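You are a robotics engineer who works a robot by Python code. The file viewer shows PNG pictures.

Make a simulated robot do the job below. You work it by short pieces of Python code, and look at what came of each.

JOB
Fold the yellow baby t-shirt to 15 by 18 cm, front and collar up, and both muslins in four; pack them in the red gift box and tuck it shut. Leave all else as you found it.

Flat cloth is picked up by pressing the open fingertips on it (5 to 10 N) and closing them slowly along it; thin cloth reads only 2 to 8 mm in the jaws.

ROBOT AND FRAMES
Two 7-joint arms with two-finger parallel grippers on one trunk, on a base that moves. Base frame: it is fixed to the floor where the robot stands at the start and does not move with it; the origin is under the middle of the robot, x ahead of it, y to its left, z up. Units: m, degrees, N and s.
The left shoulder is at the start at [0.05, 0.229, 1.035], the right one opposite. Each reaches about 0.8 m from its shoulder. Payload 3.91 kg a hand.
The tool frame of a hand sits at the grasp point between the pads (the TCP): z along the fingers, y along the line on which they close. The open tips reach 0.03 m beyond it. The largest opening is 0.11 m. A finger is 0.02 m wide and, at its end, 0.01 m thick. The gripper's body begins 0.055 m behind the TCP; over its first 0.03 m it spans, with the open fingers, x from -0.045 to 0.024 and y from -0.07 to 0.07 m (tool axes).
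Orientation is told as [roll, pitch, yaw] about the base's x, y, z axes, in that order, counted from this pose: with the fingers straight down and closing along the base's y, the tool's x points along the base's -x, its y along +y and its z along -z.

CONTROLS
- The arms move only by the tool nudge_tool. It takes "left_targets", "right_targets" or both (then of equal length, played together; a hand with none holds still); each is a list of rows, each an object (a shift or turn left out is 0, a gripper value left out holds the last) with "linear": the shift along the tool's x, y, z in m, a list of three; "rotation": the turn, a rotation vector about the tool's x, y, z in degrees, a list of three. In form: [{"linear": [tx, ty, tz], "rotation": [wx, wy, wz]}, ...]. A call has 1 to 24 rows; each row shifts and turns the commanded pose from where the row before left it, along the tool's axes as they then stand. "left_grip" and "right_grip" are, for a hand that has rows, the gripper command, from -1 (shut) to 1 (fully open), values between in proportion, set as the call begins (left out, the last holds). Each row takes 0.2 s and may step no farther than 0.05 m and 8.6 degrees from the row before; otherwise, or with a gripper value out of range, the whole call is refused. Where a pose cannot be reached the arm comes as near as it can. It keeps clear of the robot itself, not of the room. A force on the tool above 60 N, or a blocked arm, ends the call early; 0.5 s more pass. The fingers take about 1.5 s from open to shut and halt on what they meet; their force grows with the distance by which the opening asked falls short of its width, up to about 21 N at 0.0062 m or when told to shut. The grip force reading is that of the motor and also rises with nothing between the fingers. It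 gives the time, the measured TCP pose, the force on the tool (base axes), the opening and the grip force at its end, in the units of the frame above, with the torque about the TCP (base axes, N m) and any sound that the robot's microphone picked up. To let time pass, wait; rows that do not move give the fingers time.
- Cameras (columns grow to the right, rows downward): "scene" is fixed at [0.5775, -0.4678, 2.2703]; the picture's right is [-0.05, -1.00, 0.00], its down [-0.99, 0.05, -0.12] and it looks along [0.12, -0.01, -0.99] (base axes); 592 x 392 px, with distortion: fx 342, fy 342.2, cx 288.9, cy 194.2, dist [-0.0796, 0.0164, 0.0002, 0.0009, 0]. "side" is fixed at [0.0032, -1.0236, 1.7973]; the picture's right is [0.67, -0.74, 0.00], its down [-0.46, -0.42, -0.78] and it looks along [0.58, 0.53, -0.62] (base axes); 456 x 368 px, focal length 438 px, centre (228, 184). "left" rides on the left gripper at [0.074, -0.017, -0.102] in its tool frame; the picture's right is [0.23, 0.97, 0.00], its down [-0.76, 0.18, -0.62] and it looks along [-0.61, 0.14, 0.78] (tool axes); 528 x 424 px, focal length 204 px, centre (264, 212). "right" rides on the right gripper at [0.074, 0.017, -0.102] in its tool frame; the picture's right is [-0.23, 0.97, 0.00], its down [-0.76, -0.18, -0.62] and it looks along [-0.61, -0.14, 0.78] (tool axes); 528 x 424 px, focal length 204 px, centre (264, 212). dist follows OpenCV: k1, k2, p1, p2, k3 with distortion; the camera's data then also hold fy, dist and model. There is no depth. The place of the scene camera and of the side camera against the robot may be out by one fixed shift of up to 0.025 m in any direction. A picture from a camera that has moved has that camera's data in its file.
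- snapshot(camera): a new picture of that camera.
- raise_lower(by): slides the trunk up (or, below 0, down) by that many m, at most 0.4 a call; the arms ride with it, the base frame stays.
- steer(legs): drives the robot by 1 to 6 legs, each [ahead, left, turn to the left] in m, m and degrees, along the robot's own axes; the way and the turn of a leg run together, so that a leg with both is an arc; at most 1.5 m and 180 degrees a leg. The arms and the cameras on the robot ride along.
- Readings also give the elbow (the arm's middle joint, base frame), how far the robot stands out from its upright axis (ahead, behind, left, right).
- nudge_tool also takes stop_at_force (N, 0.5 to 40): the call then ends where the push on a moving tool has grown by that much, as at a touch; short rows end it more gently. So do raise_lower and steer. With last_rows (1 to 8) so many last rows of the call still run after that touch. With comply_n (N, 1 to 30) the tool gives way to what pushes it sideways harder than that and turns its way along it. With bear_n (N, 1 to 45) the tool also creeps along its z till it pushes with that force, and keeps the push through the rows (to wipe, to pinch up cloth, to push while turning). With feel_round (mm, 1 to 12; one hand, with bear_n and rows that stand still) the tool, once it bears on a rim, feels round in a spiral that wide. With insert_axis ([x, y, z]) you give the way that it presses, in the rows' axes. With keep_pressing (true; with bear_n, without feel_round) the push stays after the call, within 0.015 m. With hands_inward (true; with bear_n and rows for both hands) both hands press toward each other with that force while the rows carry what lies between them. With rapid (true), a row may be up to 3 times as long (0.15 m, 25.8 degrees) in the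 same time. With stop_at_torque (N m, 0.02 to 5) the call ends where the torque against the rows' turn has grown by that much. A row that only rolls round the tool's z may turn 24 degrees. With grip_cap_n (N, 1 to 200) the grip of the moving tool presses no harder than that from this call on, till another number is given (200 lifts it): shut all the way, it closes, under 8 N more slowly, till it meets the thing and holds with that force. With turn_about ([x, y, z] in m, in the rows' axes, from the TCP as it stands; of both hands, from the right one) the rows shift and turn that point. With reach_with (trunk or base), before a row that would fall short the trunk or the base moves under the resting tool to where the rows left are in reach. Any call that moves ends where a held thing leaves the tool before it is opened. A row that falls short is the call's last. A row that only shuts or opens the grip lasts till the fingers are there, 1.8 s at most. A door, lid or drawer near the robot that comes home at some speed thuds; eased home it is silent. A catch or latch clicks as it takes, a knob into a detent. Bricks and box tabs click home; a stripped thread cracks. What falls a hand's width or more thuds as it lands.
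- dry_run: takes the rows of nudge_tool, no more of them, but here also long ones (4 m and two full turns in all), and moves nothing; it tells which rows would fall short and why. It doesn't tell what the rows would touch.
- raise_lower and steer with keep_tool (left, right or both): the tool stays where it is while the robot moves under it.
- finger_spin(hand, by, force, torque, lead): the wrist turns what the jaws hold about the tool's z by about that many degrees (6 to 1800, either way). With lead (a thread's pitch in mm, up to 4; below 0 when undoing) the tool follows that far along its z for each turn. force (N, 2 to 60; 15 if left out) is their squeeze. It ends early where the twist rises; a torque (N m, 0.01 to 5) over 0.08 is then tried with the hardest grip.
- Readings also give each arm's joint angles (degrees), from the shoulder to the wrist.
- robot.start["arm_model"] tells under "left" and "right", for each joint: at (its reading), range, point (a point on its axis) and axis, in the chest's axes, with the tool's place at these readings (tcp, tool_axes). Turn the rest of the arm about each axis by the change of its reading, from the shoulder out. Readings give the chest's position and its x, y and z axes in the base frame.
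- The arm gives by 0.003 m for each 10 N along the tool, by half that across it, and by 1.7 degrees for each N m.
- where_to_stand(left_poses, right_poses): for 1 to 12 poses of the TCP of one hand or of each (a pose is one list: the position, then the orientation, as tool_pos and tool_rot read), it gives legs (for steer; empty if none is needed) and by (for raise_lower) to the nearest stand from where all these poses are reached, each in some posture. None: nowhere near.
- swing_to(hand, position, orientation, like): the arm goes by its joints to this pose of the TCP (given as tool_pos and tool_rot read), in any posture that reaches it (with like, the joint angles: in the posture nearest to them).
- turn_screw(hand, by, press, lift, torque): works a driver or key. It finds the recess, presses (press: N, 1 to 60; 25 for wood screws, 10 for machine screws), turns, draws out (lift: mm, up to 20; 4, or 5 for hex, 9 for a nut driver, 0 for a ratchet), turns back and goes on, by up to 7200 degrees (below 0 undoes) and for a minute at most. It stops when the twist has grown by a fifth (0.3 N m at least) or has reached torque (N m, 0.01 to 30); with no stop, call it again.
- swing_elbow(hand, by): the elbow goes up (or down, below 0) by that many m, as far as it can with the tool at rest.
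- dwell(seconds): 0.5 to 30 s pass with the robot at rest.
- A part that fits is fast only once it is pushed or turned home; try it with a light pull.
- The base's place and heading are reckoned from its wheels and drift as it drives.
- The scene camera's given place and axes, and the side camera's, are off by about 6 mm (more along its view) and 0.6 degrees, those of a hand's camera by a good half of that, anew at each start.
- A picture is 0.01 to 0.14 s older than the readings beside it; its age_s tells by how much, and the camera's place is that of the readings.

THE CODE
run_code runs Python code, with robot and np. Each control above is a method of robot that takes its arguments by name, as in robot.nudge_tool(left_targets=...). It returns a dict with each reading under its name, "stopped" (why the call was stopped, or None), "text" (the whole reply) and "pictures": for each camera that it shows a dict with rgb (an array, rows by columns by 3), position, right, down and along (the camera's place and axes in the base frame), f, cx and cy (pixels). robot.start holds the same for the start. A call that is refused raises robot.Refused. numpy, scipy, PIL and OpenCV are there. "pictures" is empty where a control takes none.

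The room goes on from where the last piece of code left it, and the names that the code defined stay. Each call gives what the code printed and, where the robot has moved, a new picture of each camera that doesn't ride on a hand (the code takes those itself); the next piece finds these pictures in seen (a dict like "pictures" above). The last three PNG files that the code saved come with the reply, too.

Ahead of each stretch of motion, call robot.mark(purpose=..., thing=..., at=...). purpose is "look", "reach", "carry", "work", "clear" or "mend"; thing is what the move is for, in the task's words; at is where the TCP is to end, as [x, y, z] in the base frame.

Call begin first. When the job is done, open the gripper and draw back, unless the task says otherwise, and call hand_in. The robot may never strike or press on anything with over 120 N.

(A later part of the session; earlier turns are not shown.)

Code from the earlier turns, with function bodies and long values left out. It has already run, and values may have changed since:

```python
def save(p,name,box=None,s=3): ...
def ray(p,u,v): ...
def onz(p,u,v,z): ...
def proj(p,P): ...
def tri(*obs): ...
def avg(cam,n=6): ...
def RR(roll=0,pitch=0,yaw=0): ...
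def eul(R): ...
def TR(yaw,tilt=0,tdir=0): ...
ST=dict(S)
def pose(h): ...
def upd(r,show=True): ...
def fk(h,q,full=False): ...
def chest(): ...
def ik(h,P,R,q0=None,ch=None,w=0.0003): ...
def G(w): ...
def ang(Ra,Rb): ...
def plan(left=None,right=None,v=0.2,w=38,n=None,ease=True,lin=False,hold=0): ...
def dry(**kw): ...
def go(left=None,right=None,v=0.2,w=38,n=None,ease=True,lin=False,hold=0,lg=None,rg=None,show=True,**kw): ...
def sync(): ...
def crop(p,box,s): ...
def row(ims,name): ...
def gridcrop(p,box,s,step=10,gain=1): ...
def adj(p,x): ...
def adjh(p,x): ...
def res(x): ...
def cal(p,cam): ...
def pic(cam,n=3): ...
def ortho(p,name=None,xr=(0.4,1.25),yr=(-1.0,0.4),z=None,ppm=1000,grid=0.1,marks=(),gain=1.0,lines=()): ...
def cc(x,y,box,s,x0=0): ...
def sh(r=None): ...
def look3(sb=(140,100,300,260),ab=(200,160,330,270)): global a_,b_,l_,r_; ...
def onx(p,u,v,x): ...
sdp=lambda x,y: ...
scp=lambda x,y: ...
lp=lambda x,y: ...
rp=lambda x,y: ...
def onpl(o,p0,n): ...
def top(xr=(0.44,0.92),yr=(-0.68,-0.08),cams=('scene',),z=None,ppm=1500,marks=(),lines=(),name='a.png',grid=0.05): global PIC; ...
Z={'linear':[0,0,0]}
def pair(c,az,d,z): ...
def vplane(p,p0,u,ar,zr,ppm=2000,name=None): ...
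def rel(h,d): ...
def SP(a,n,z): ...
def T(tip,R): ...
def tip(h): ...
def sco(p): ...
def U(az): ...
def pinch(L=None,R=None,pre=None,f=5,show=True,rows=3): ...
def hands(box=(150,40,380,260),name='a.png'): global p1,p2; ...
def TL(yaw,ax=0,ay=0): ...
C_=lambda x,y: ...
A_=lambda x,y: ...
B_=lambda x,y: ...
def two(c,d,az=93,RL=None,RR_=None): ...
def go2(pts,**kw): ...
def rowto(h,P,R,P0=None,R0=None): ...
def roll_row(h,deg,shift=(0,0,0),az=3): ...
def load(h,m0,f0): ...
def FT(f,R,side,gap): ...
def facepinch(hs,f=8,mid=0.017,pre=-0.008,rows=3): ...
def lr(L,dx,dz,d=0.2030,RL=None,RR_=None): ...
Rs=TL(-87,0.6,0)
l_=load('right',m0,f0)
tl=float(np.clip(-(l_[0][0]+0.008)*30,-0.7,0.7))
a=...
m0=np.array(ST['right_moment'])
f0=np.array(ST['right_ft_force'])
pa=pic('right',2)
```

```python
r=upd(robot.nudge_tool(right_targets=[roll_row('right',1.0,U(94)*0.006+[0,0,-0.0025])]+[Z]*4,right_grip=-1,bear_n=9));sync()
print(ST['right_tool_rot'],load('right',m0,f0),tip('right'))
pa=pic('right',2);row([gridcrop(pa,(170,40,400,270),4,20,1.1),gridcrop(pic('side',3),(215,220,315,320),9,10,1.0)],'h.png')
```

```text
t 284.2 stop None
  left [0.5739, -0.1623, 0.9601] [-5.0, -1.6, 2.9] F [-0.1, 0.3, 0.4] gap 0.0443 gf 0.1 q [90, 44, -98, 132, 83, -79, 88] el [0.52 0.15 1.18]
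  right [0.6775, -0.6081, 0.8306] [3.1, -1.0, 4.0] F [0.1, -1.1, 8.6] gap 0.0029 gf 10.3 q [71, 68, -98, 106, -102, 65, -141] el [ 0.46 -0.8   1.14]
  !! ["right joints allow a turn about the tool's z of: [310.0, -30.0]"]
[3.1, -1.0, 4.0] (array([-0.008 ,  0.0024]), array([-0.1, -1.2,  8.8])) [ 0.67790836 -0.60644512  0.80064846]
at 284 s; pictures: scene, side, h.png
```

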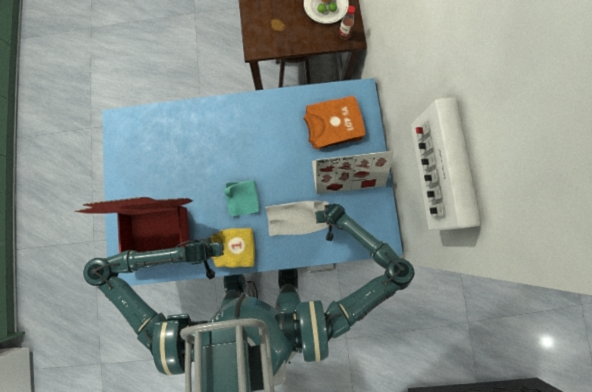

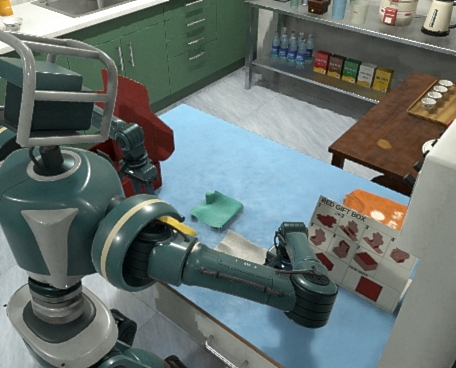

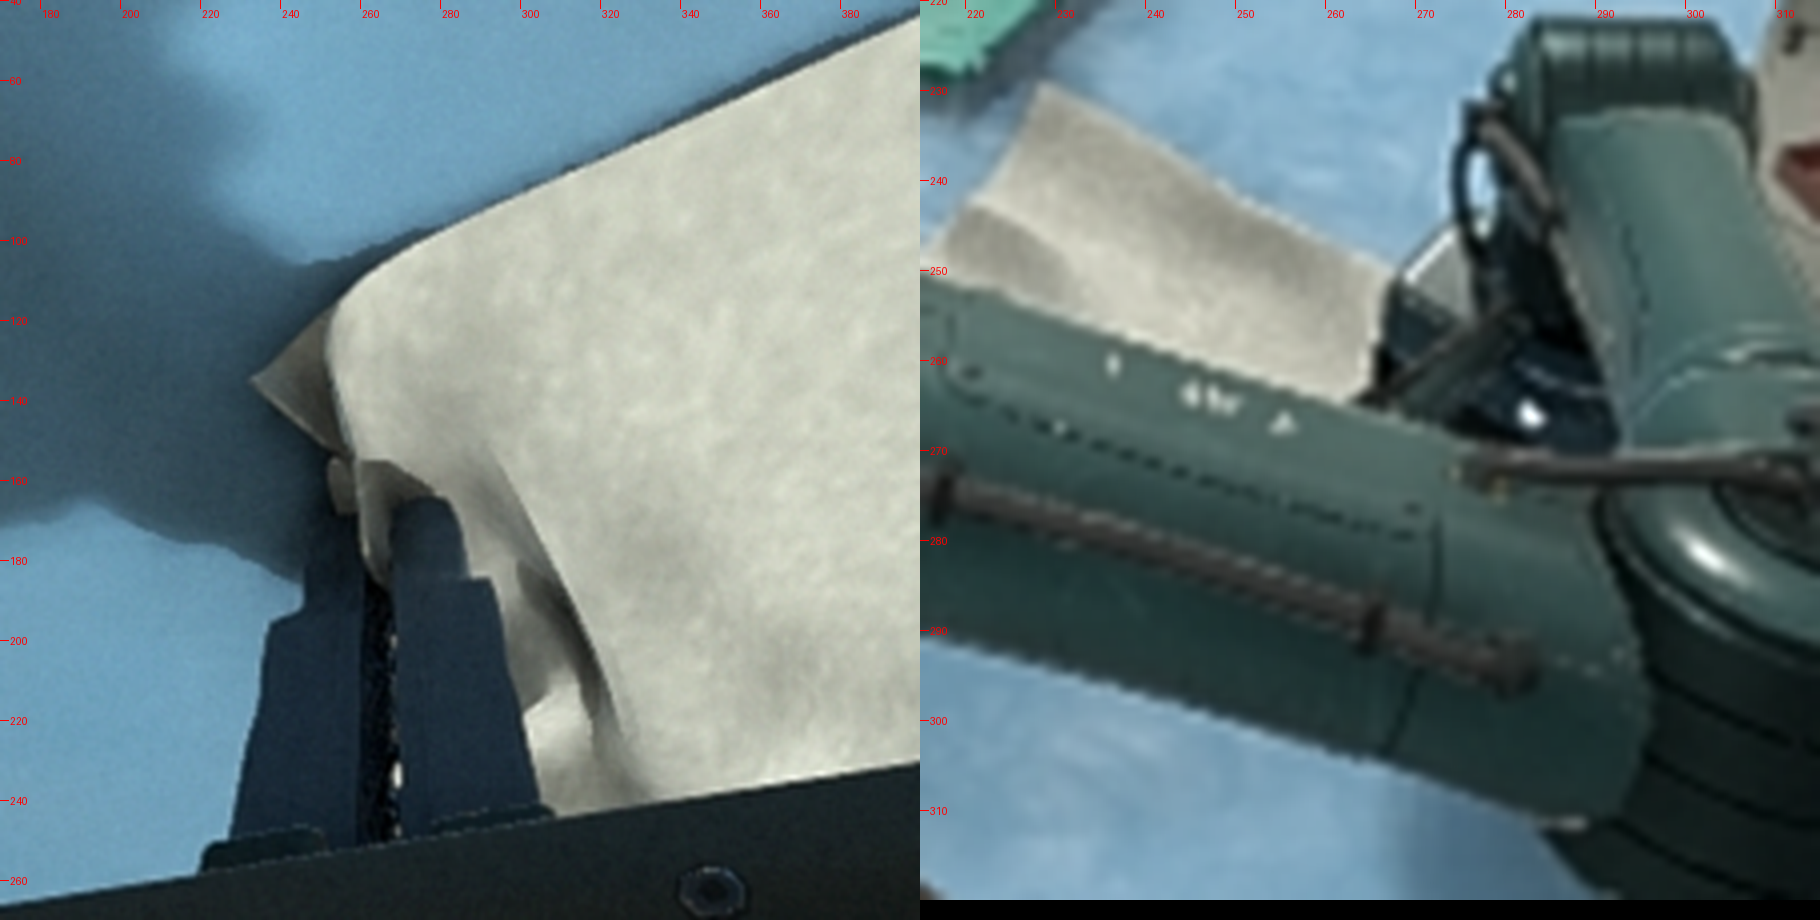

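```python
robot.mark(purpose='work',thing='white muslin, second fold',at=[0.67,-0.37,0.842])
a=dict(right=[T((0.678,-0.600,0.835),TL(4,0,-1)),T((0.676,-0.562,0.884),TL(4,0,6)),T((0.674,-0.495,0.908),TL(4,0,14)),T((0.672,-0.435,0.885),TL(4,0,20))])
d=dry(**a)
if 'every row' in d['text']:
    r=go(**a,v=0.11)
    top((0.56,0.80),(-0.60,-0.30),('scene','side'),z=0.805,ppm=2600,name='t.png')
    p2=pic('right',3);row([gridcrop(p2,(140,40,400,260),4.5,20,1.1)],'h.png')
```

```text
dry 8 rows: every row is in reach
t 287.1 stop None
  left [0.5743, -0.1627, 0.9601] [-5.0, -1.6, 2.8] F [-0.1, 0.2, 0.3] gap 0.0443 gf 0.1 q [90, 44, -98, 132, 83, -79, 88] el [0.52 0.15 1.18]
  right [0.6721, -0.4252, 0.9105] [-19.5, 1.4, 3.7] F [-0.4, 0.2, -0.1] gap 0.0022 gf 8.8 q [82, 31, -98, 107, -104, 100, -104] el [ 0.6  -0.65  1.14]
  !! ["right joints allow a turn about the tool's z of: [280.0, -70.0]"]
at 287 s; pictures: scene, side, t.png, h.png
```

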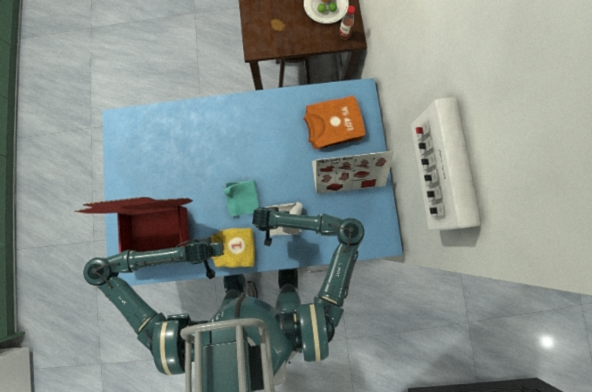

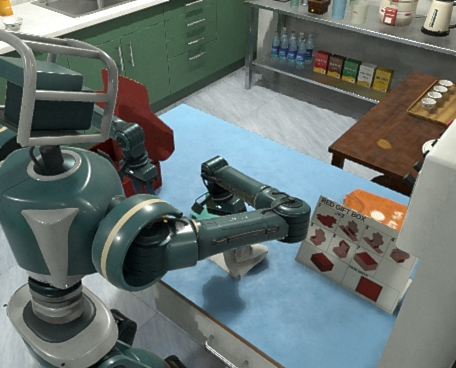

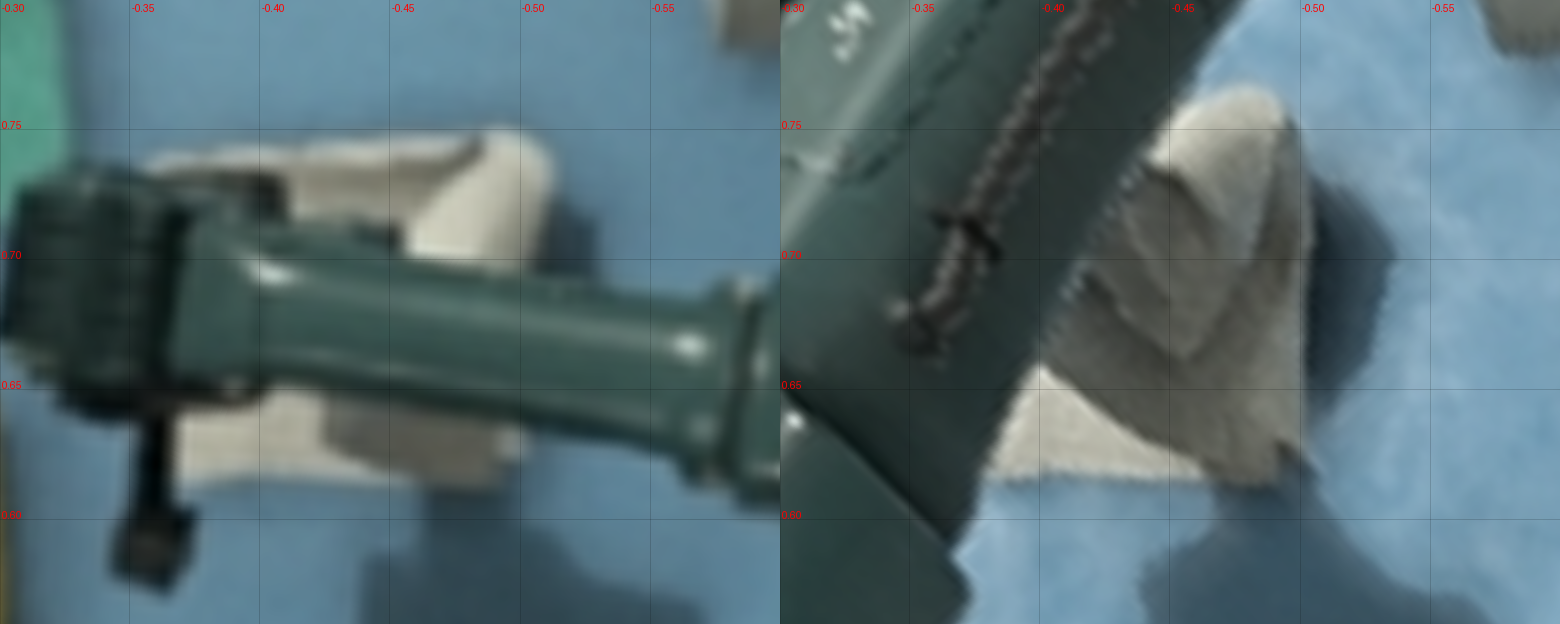

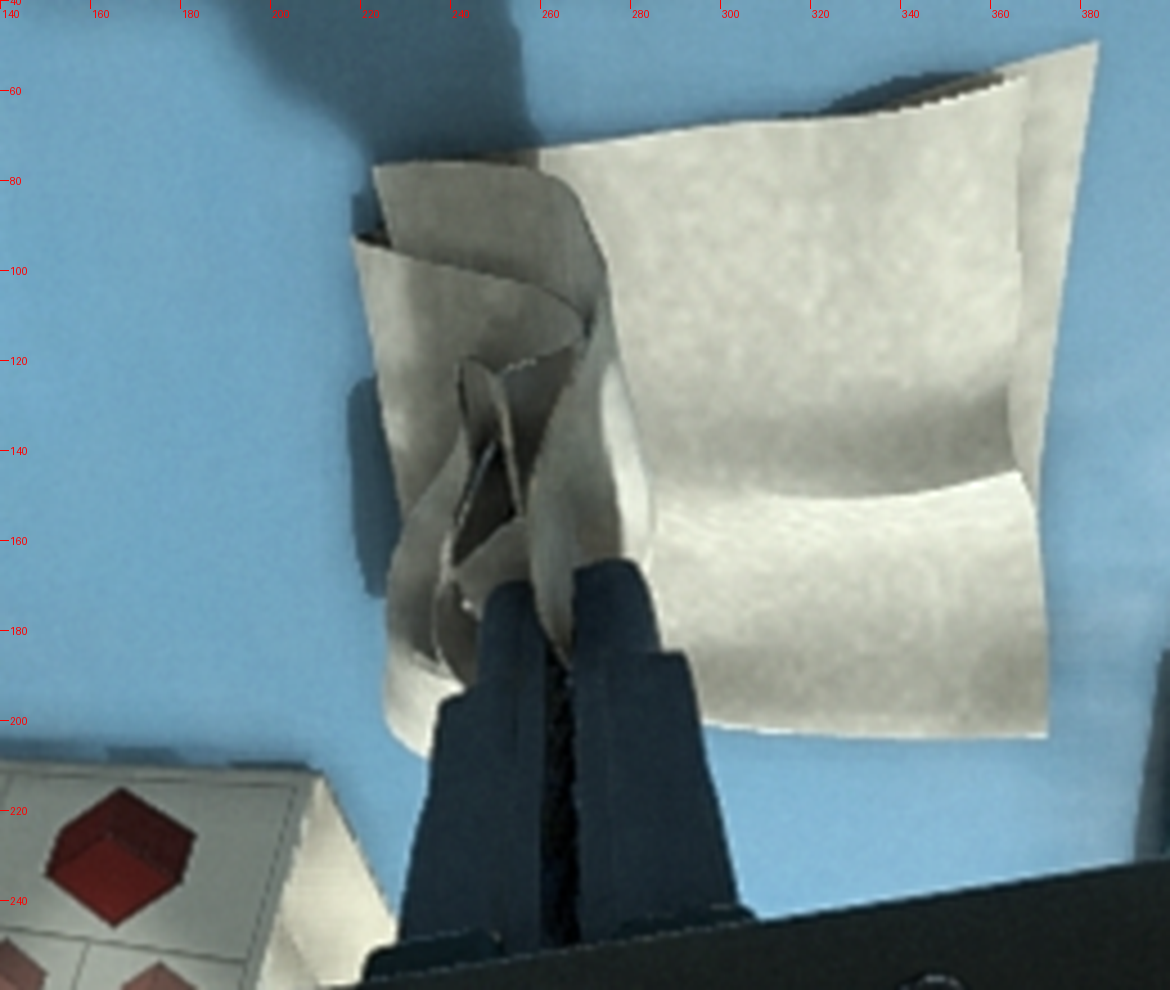

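```python
ps=pic('side',5);pc=pic('scene',5);p1=pic('left',4)
print(proj(ps,np.array([tip('right')])))
row([gridcrop(ps,(205,225,285,290),13,10,1.2),gridcrop(pc,(262,195,312,245),17,10,1.2)],'t.png')
row([gridcrop(p1,(0,60,200,260),5,20,1.2),gridcrop(p2,(205,60,305,220),6.2,10,1.35)],'h.png')
```

```text
[[234.47953251 238.14996731]]
at 287 s; pictures: t.png, h.png
```

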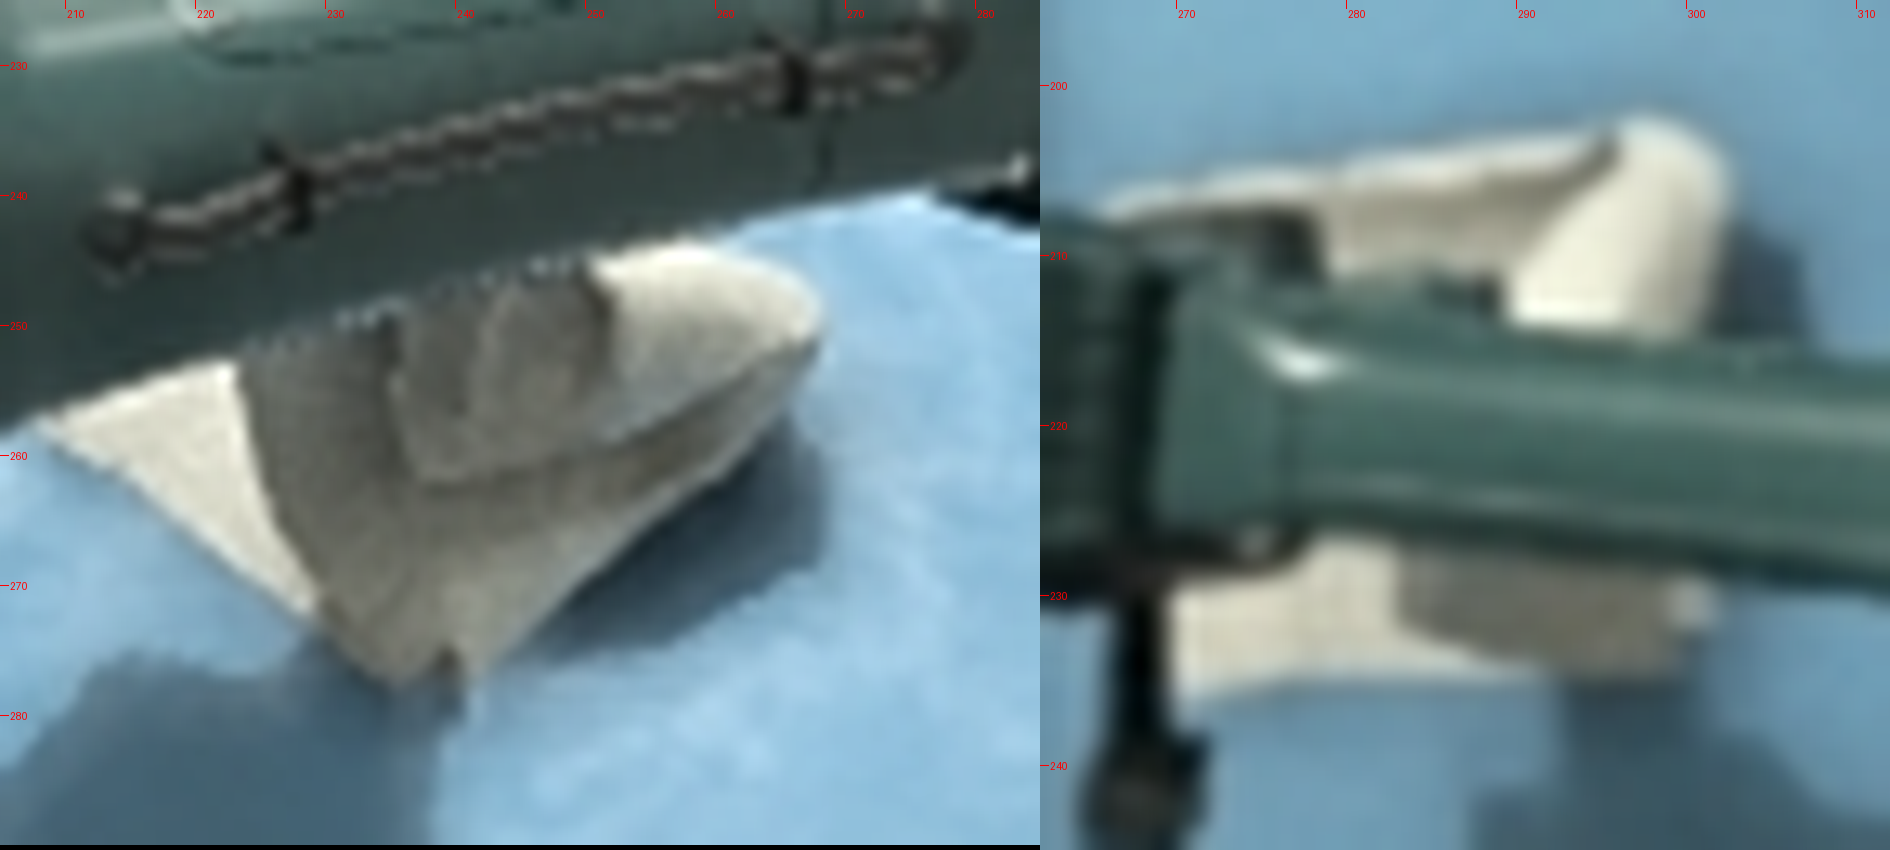

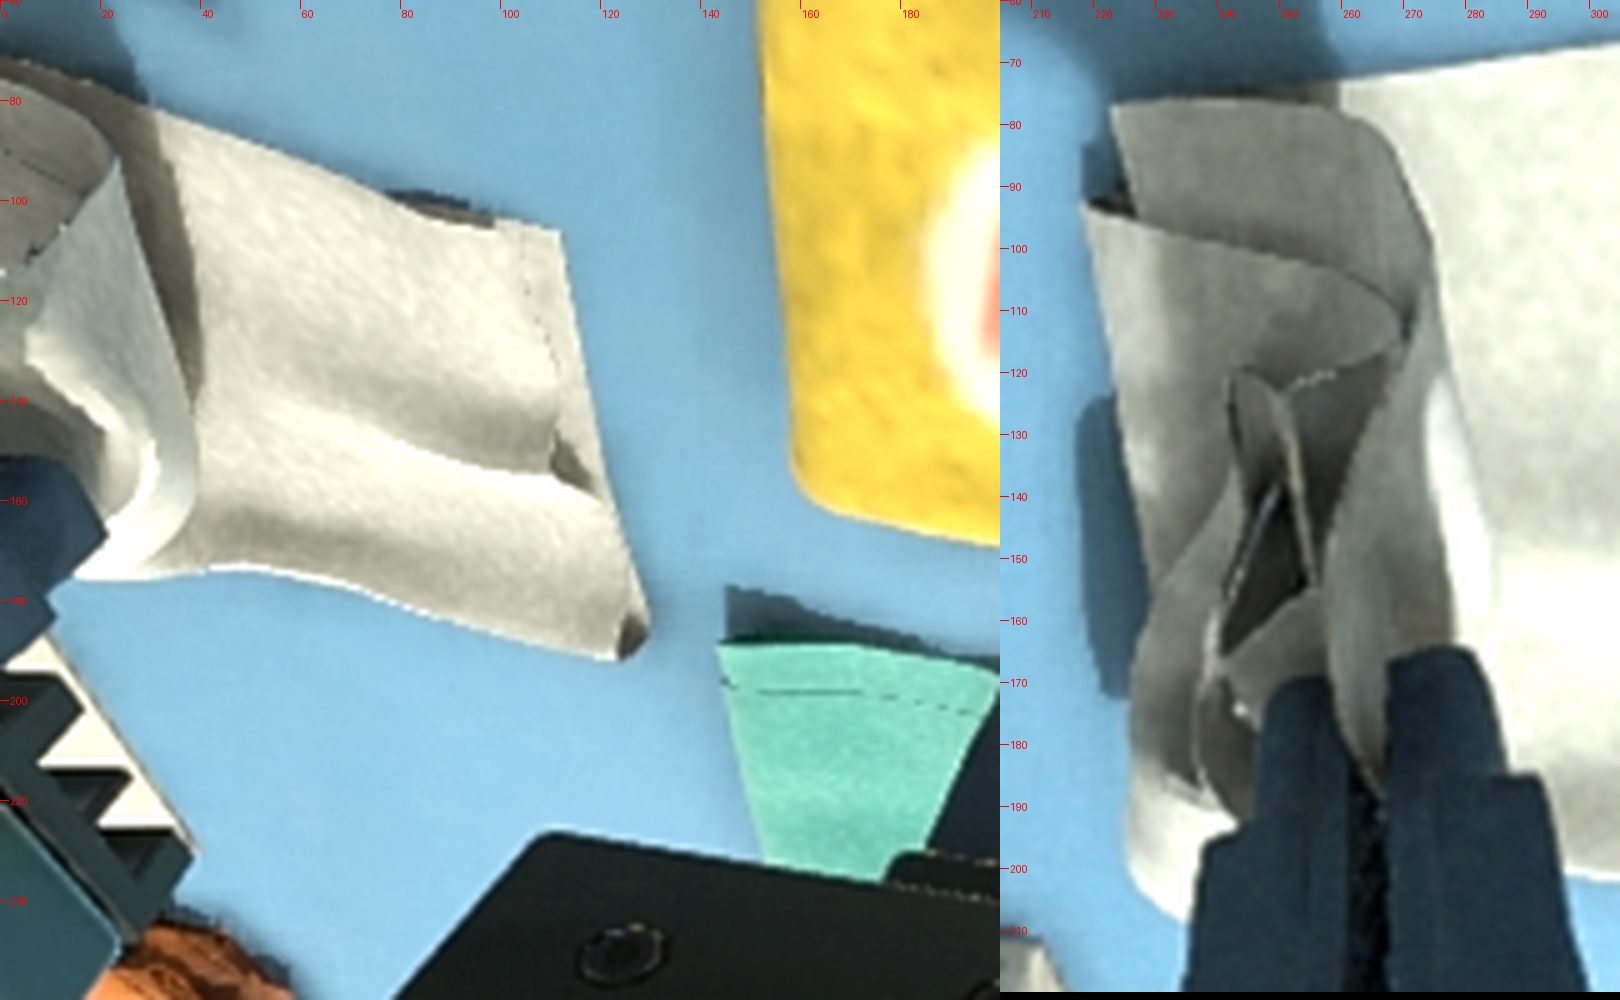

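```python
a=dict(right=[T((0.671,-0.402,0.855),TL(4,0,24)),T((0.670,-0.385,0.828),TL(4,0,26)),T((0.670,-0.383,0.816),TL(4,0,26))],
       left=[T((0.572,-0.155,0.932),TL(3,-2,6)),T((0.570,-0.145,0.934),TL(3,-2,7)),T((0.568,-0.14,0.936),TL(3,-2,8))])
d=dry(right=a['right'])
if 'every row' not in d['text']: d=dry(**a)
else: a.pop('left')
if 'every row' in d['text']:
    r=go(**a,v=0.08);print(tip('right'))
    p2=pic('right',3);row([gridcrop(p2,(140,60,340,260),4.8,10,1.15),gridcrop(pic('side',4),(200,220,280,285),12,10,1.15)],'h.png')
    top((0.56,0.80),(-0.56,-0.30),('scene',),z=0.81,ppm=2600,name='t.png')
```

```text
dry 4 rows: every row is in reach
t 288.9 stop None
  left [0.5743, -0.1626, 0.9601] [-5.0, -1.6, 2.8] F [0.0, 0.2, 0.3] gap 0.0443 gf 0.1 q [90, 44, -98, 132, 83, -79, 88] el [0.52 0.15 1.18]
  right [0.6695, -0.3699, 0.8421] [-26.0, 2.0, 3.7] F [-0.5, 0.3, 0.1] gap 0.0022 gf 8.9 q [75, 15, -104, 92, -108, 99, -100] el [ 0.62 -0.57  1.1 ]
  !! ["right joints allow a turn about the tool's z of: [280.0, -70.0]"]
[ 0.66940961 -0.38308445  0.8151526 ]
at 289 s; pictures: scene, side, h.png, t.png
```

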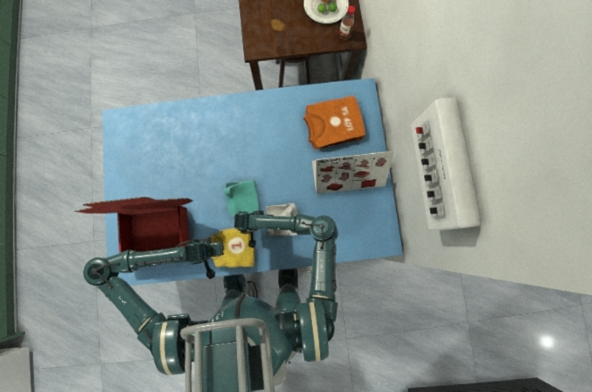

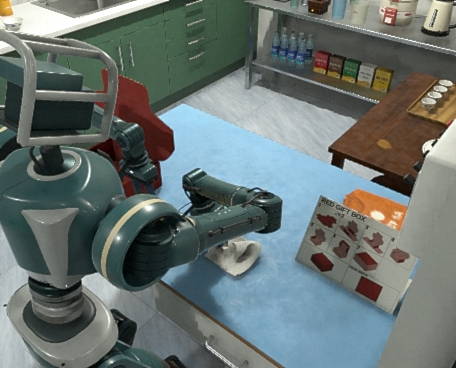

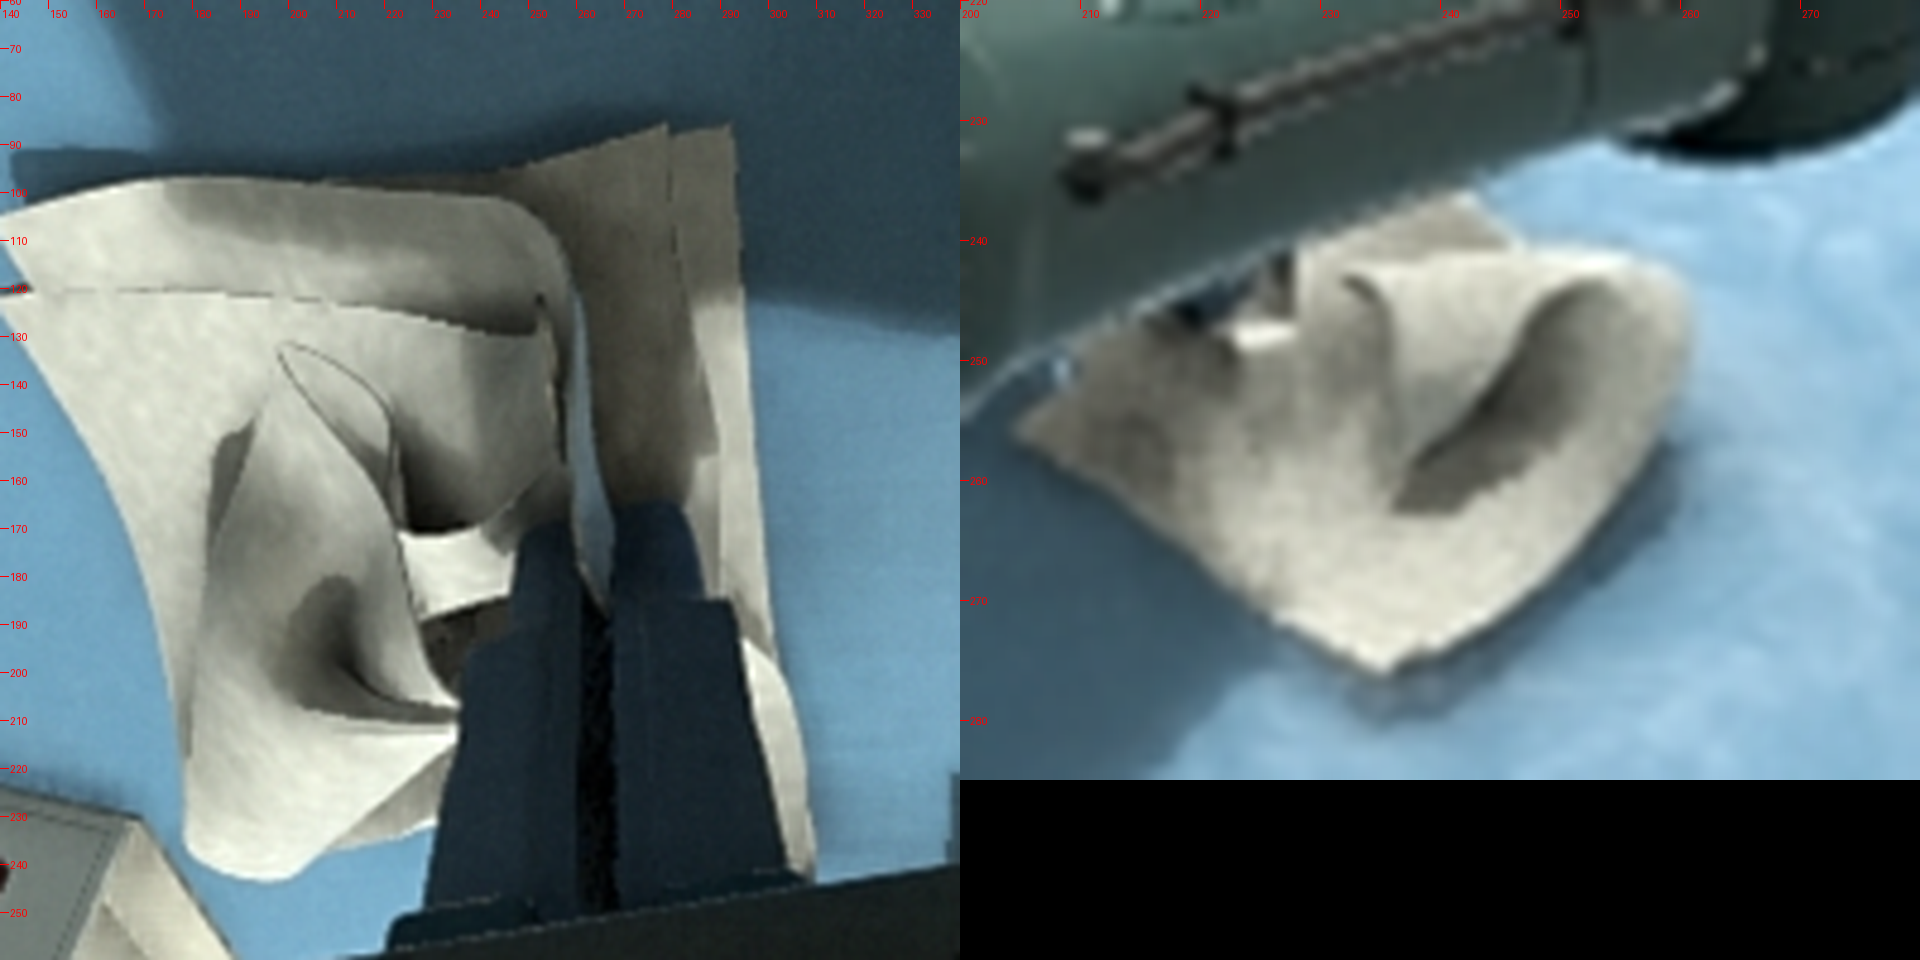

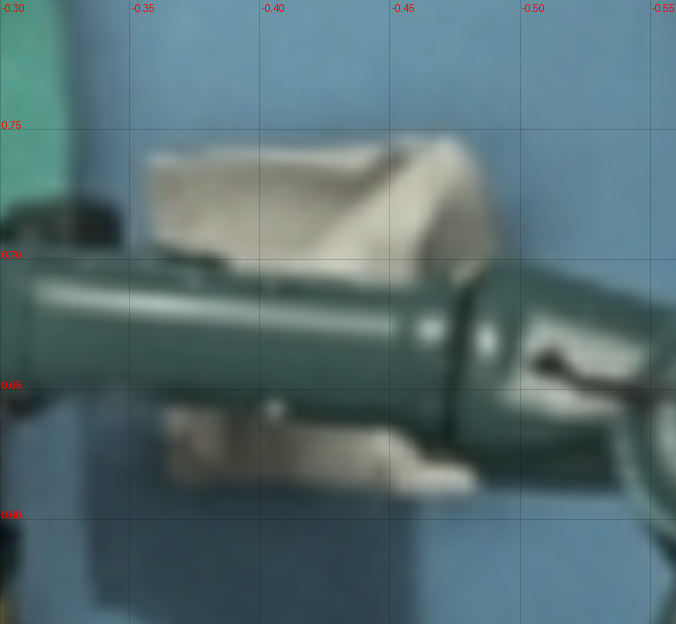

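```python
robot.mark(purpose='mend',thing='white muslin, second fold',at=[0.671,-0.39,0.843])
a=dict(right=[T((0.672,-0.405,0.85),TL(4,0,24)),T((0.673,-0.440,0.878),TL(4,0,20)),T((0.673,-0.422,0.845),TL(4,0,22)),T((0.672,-0.402,0.817),TL(4,0,24))])
r=go(**a,v=0.08,show=False);print(tip('right'))
pa=pic('right',2)
top((0.56,0.80),(-0.56,-0.30),('scene','side'),z=0.81,ppm=2600,name='t.png')
row([gridcrop(pa,(120,60,340,260),4.8,10,1.15)],'h.png')
```

```text
[ 0.67209285 -0.40212723  0.8173499 ]
at 292 s; pictures: scene, side, t.png, h.png
```

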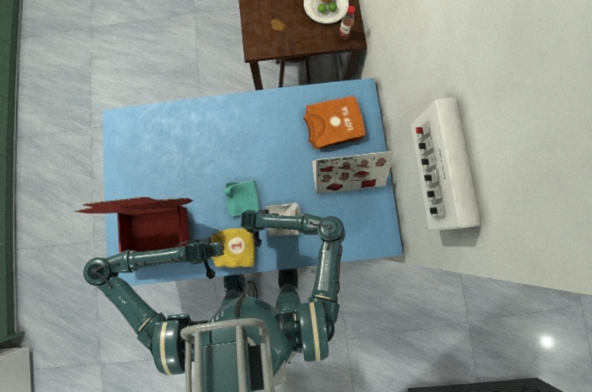

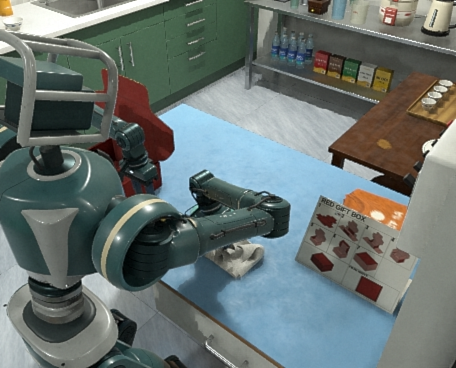

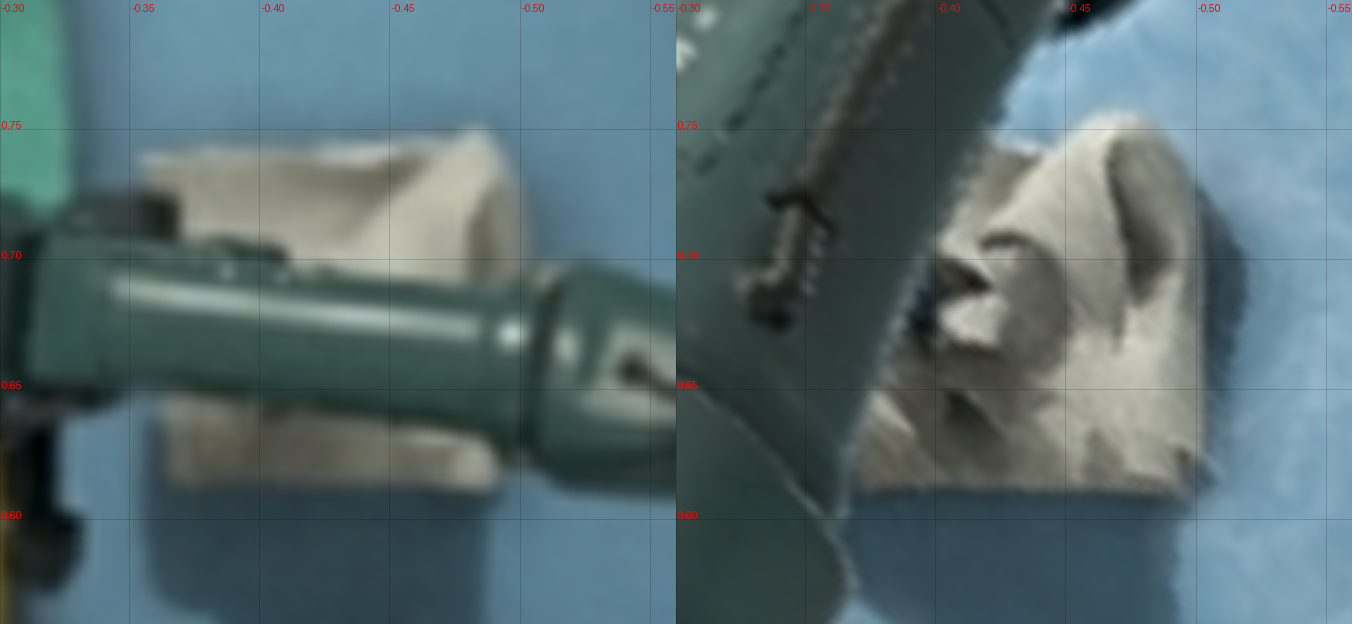

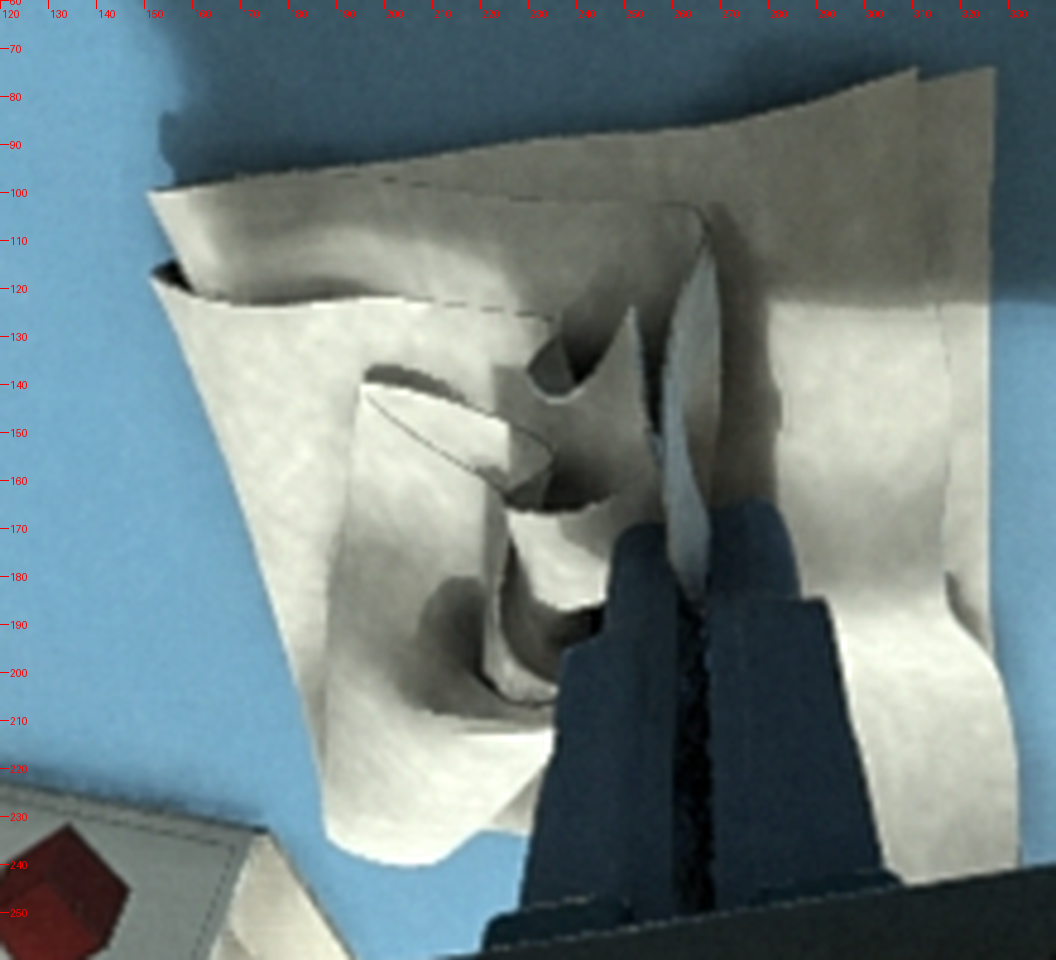

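```python
g=0.03
go(right=[T((0.672,-0.392,0.816),TL(4,0,16))],n=2,hold=1,rg=g,show=False)
a=dict(right=[FT((0.670,-0.385,0.813),TL(4,0,10),-1,g),FT((0.669,-0.362,0.812),TL(4,0,5),-1,g),FT((0.669,-0.357,0.84),TL(4,0,3),-1,g),T((0.67,-0.39,0.885),TL(4,0,0)),T((0.67,-0.44,0.885),TL(4,0,0))])
r=go(**a,v=0.08)
pb=pic('right',3)
top((0.56,0.80),(-0.56,-0.30),('right','side'),z=0.815,ppm=3200,name='t.png')
row([gridcrop(pb,(170,60,370,240),5.5,10,1.1),gridcrop(PIC['side'],(200,220,280,285),10,10,1.15)],'h.png')
```

```text
t 295.8 stop None
  left [0.5743, -0.1625, 0.96] [-5.0, -1.6, 2.9] F [0.1, 0.1, 0.2] gap 0.0443 gf 0.1 q [90, 44, -98, 132, 83, -79, 88] el [0.52 0.15 1.18]
  right [0.6705, -0.4397, 0.9143] [0.2, 0.0, 4.3] F [0.2, 0.1, -0.3] gap 0.0302 gf 0.0 q [78, 46, -91, 114, -102, 84, -112] el [ 0.56 -0.72  1.14]
  !! ["right joints allow a turn about the tool's z of: [290.0, -60.0]"]
at 296 s; pictures: scene, side, t.png, h.png
```

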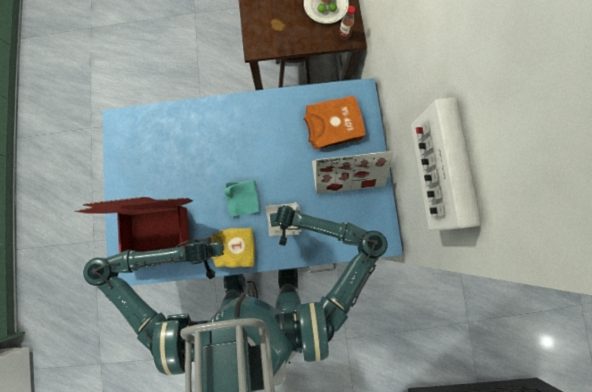

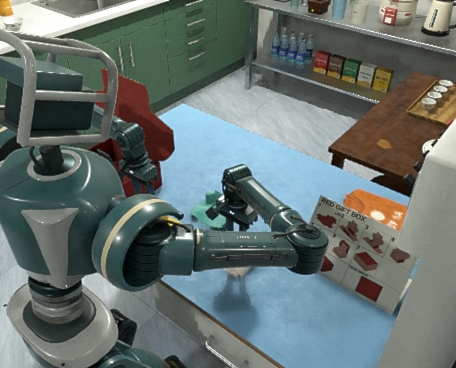

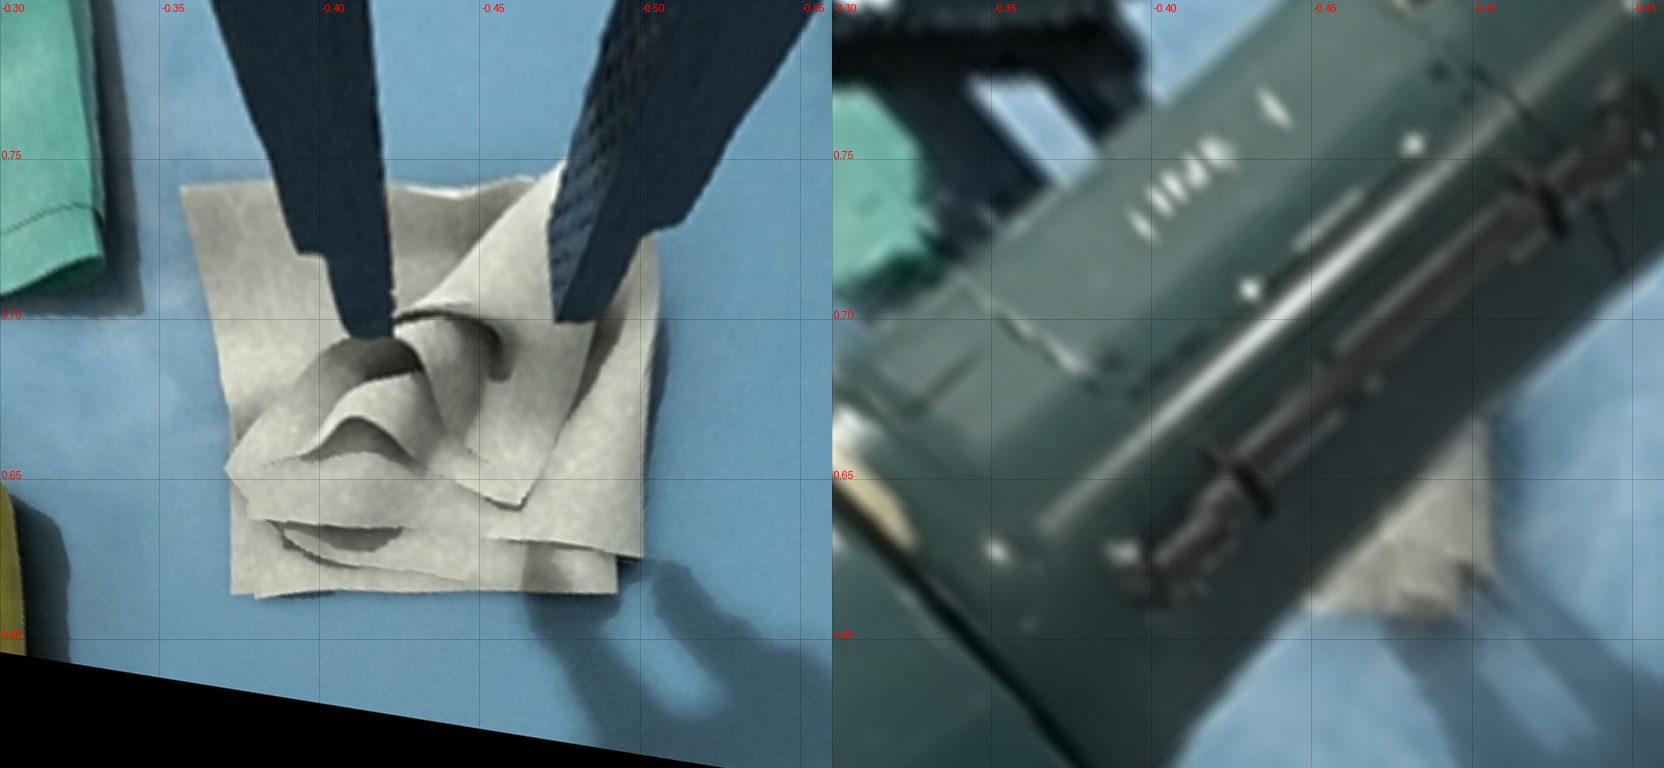

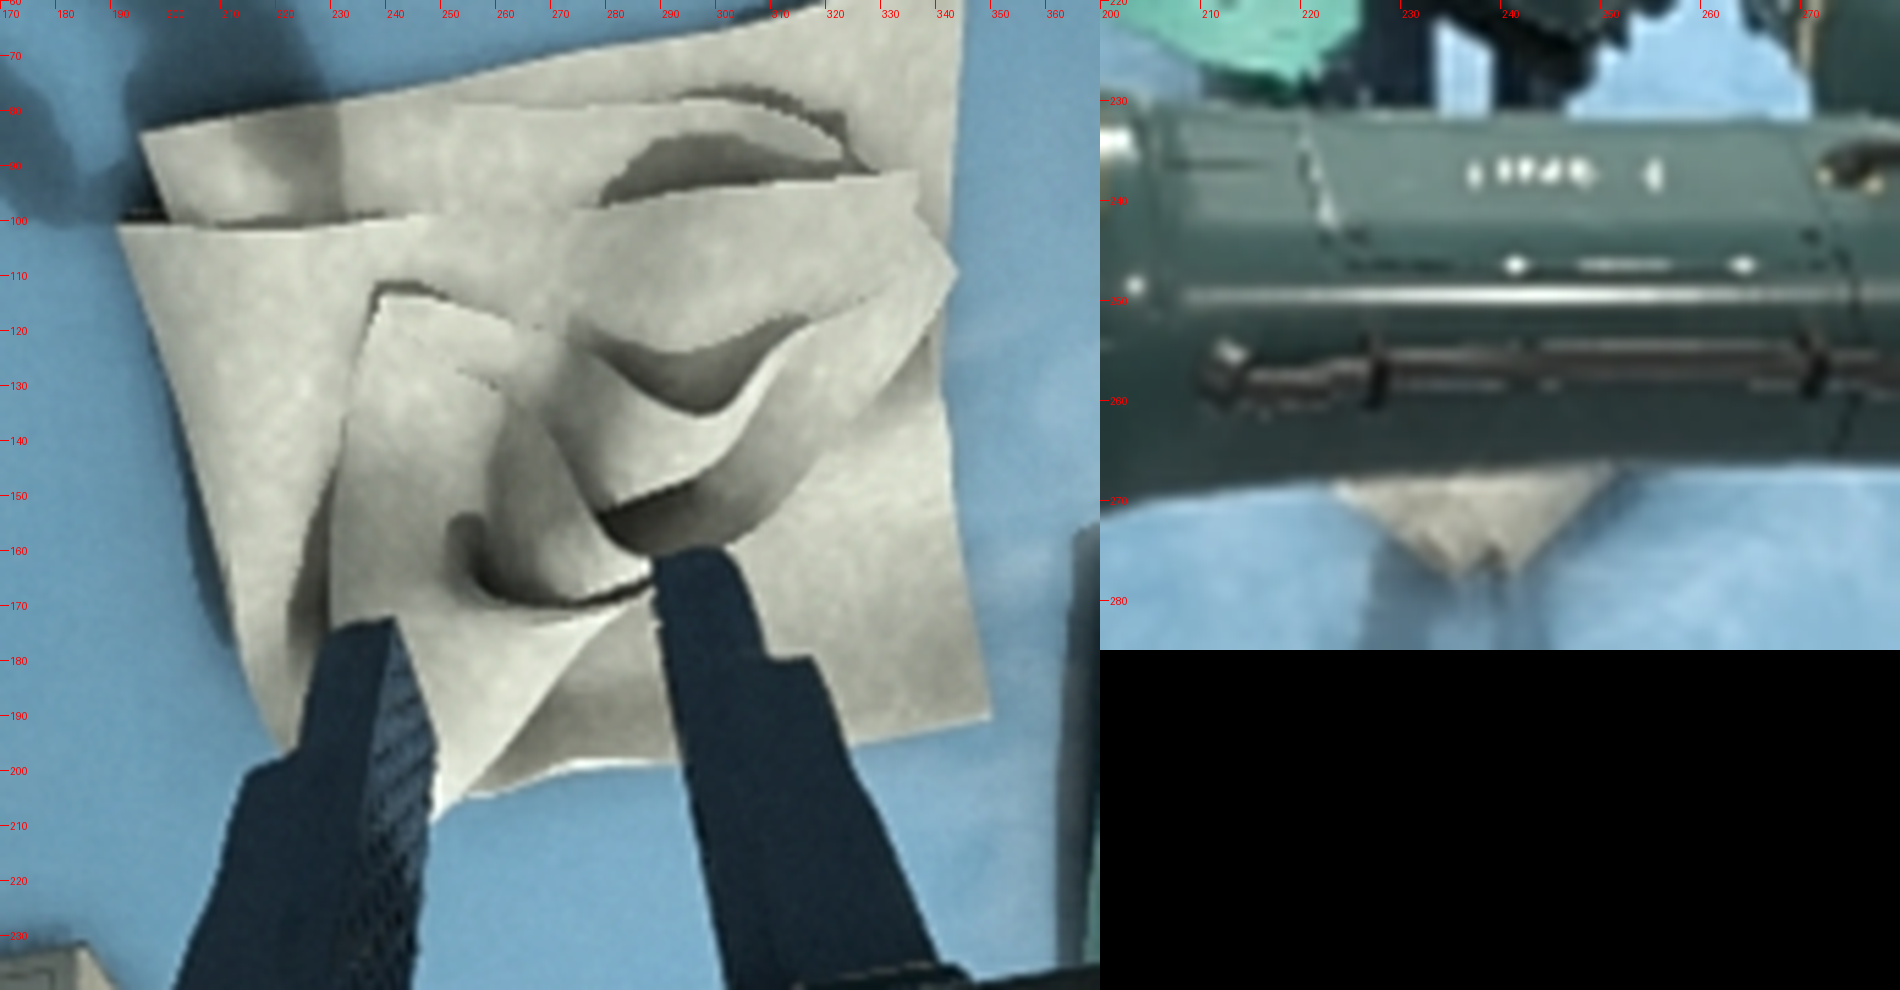

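```python
print('tip',tri((pa,195,140),(pb,239,113.5)))
print('tip inner',tri((pa,196,141),(pb,239.5,114.5)),[onz(pb,239,113.5,z).round(3) for z in (0.81,0.82,0.83)])
print('spine mid',tri((pa,189,185),(pb,230.5,160)))
p1=pic('left',4)
row([gridcrop(p1,(0,60,160,220),6.5,10,1.15)],'h.png')
```

```text
tip (array([ 0.6443, -0.4621,  0.8153]), [0.0025, 0.0025])
tip inner (array([ 0.6453, -0.4619,  0.8149]), [0.0024, 0.0024]) [array([ 0.643, -0.463,  0.81 ]), array([ 0.641, -0.462,  0.82 ]), array([ 0.639, -0.46 ,  0.83 ])]
spine mid (array([ 0.6812, -0.479 ,  0.8243]), [0.0014, 0.0014])
at 296 s; pictures: h.png
```

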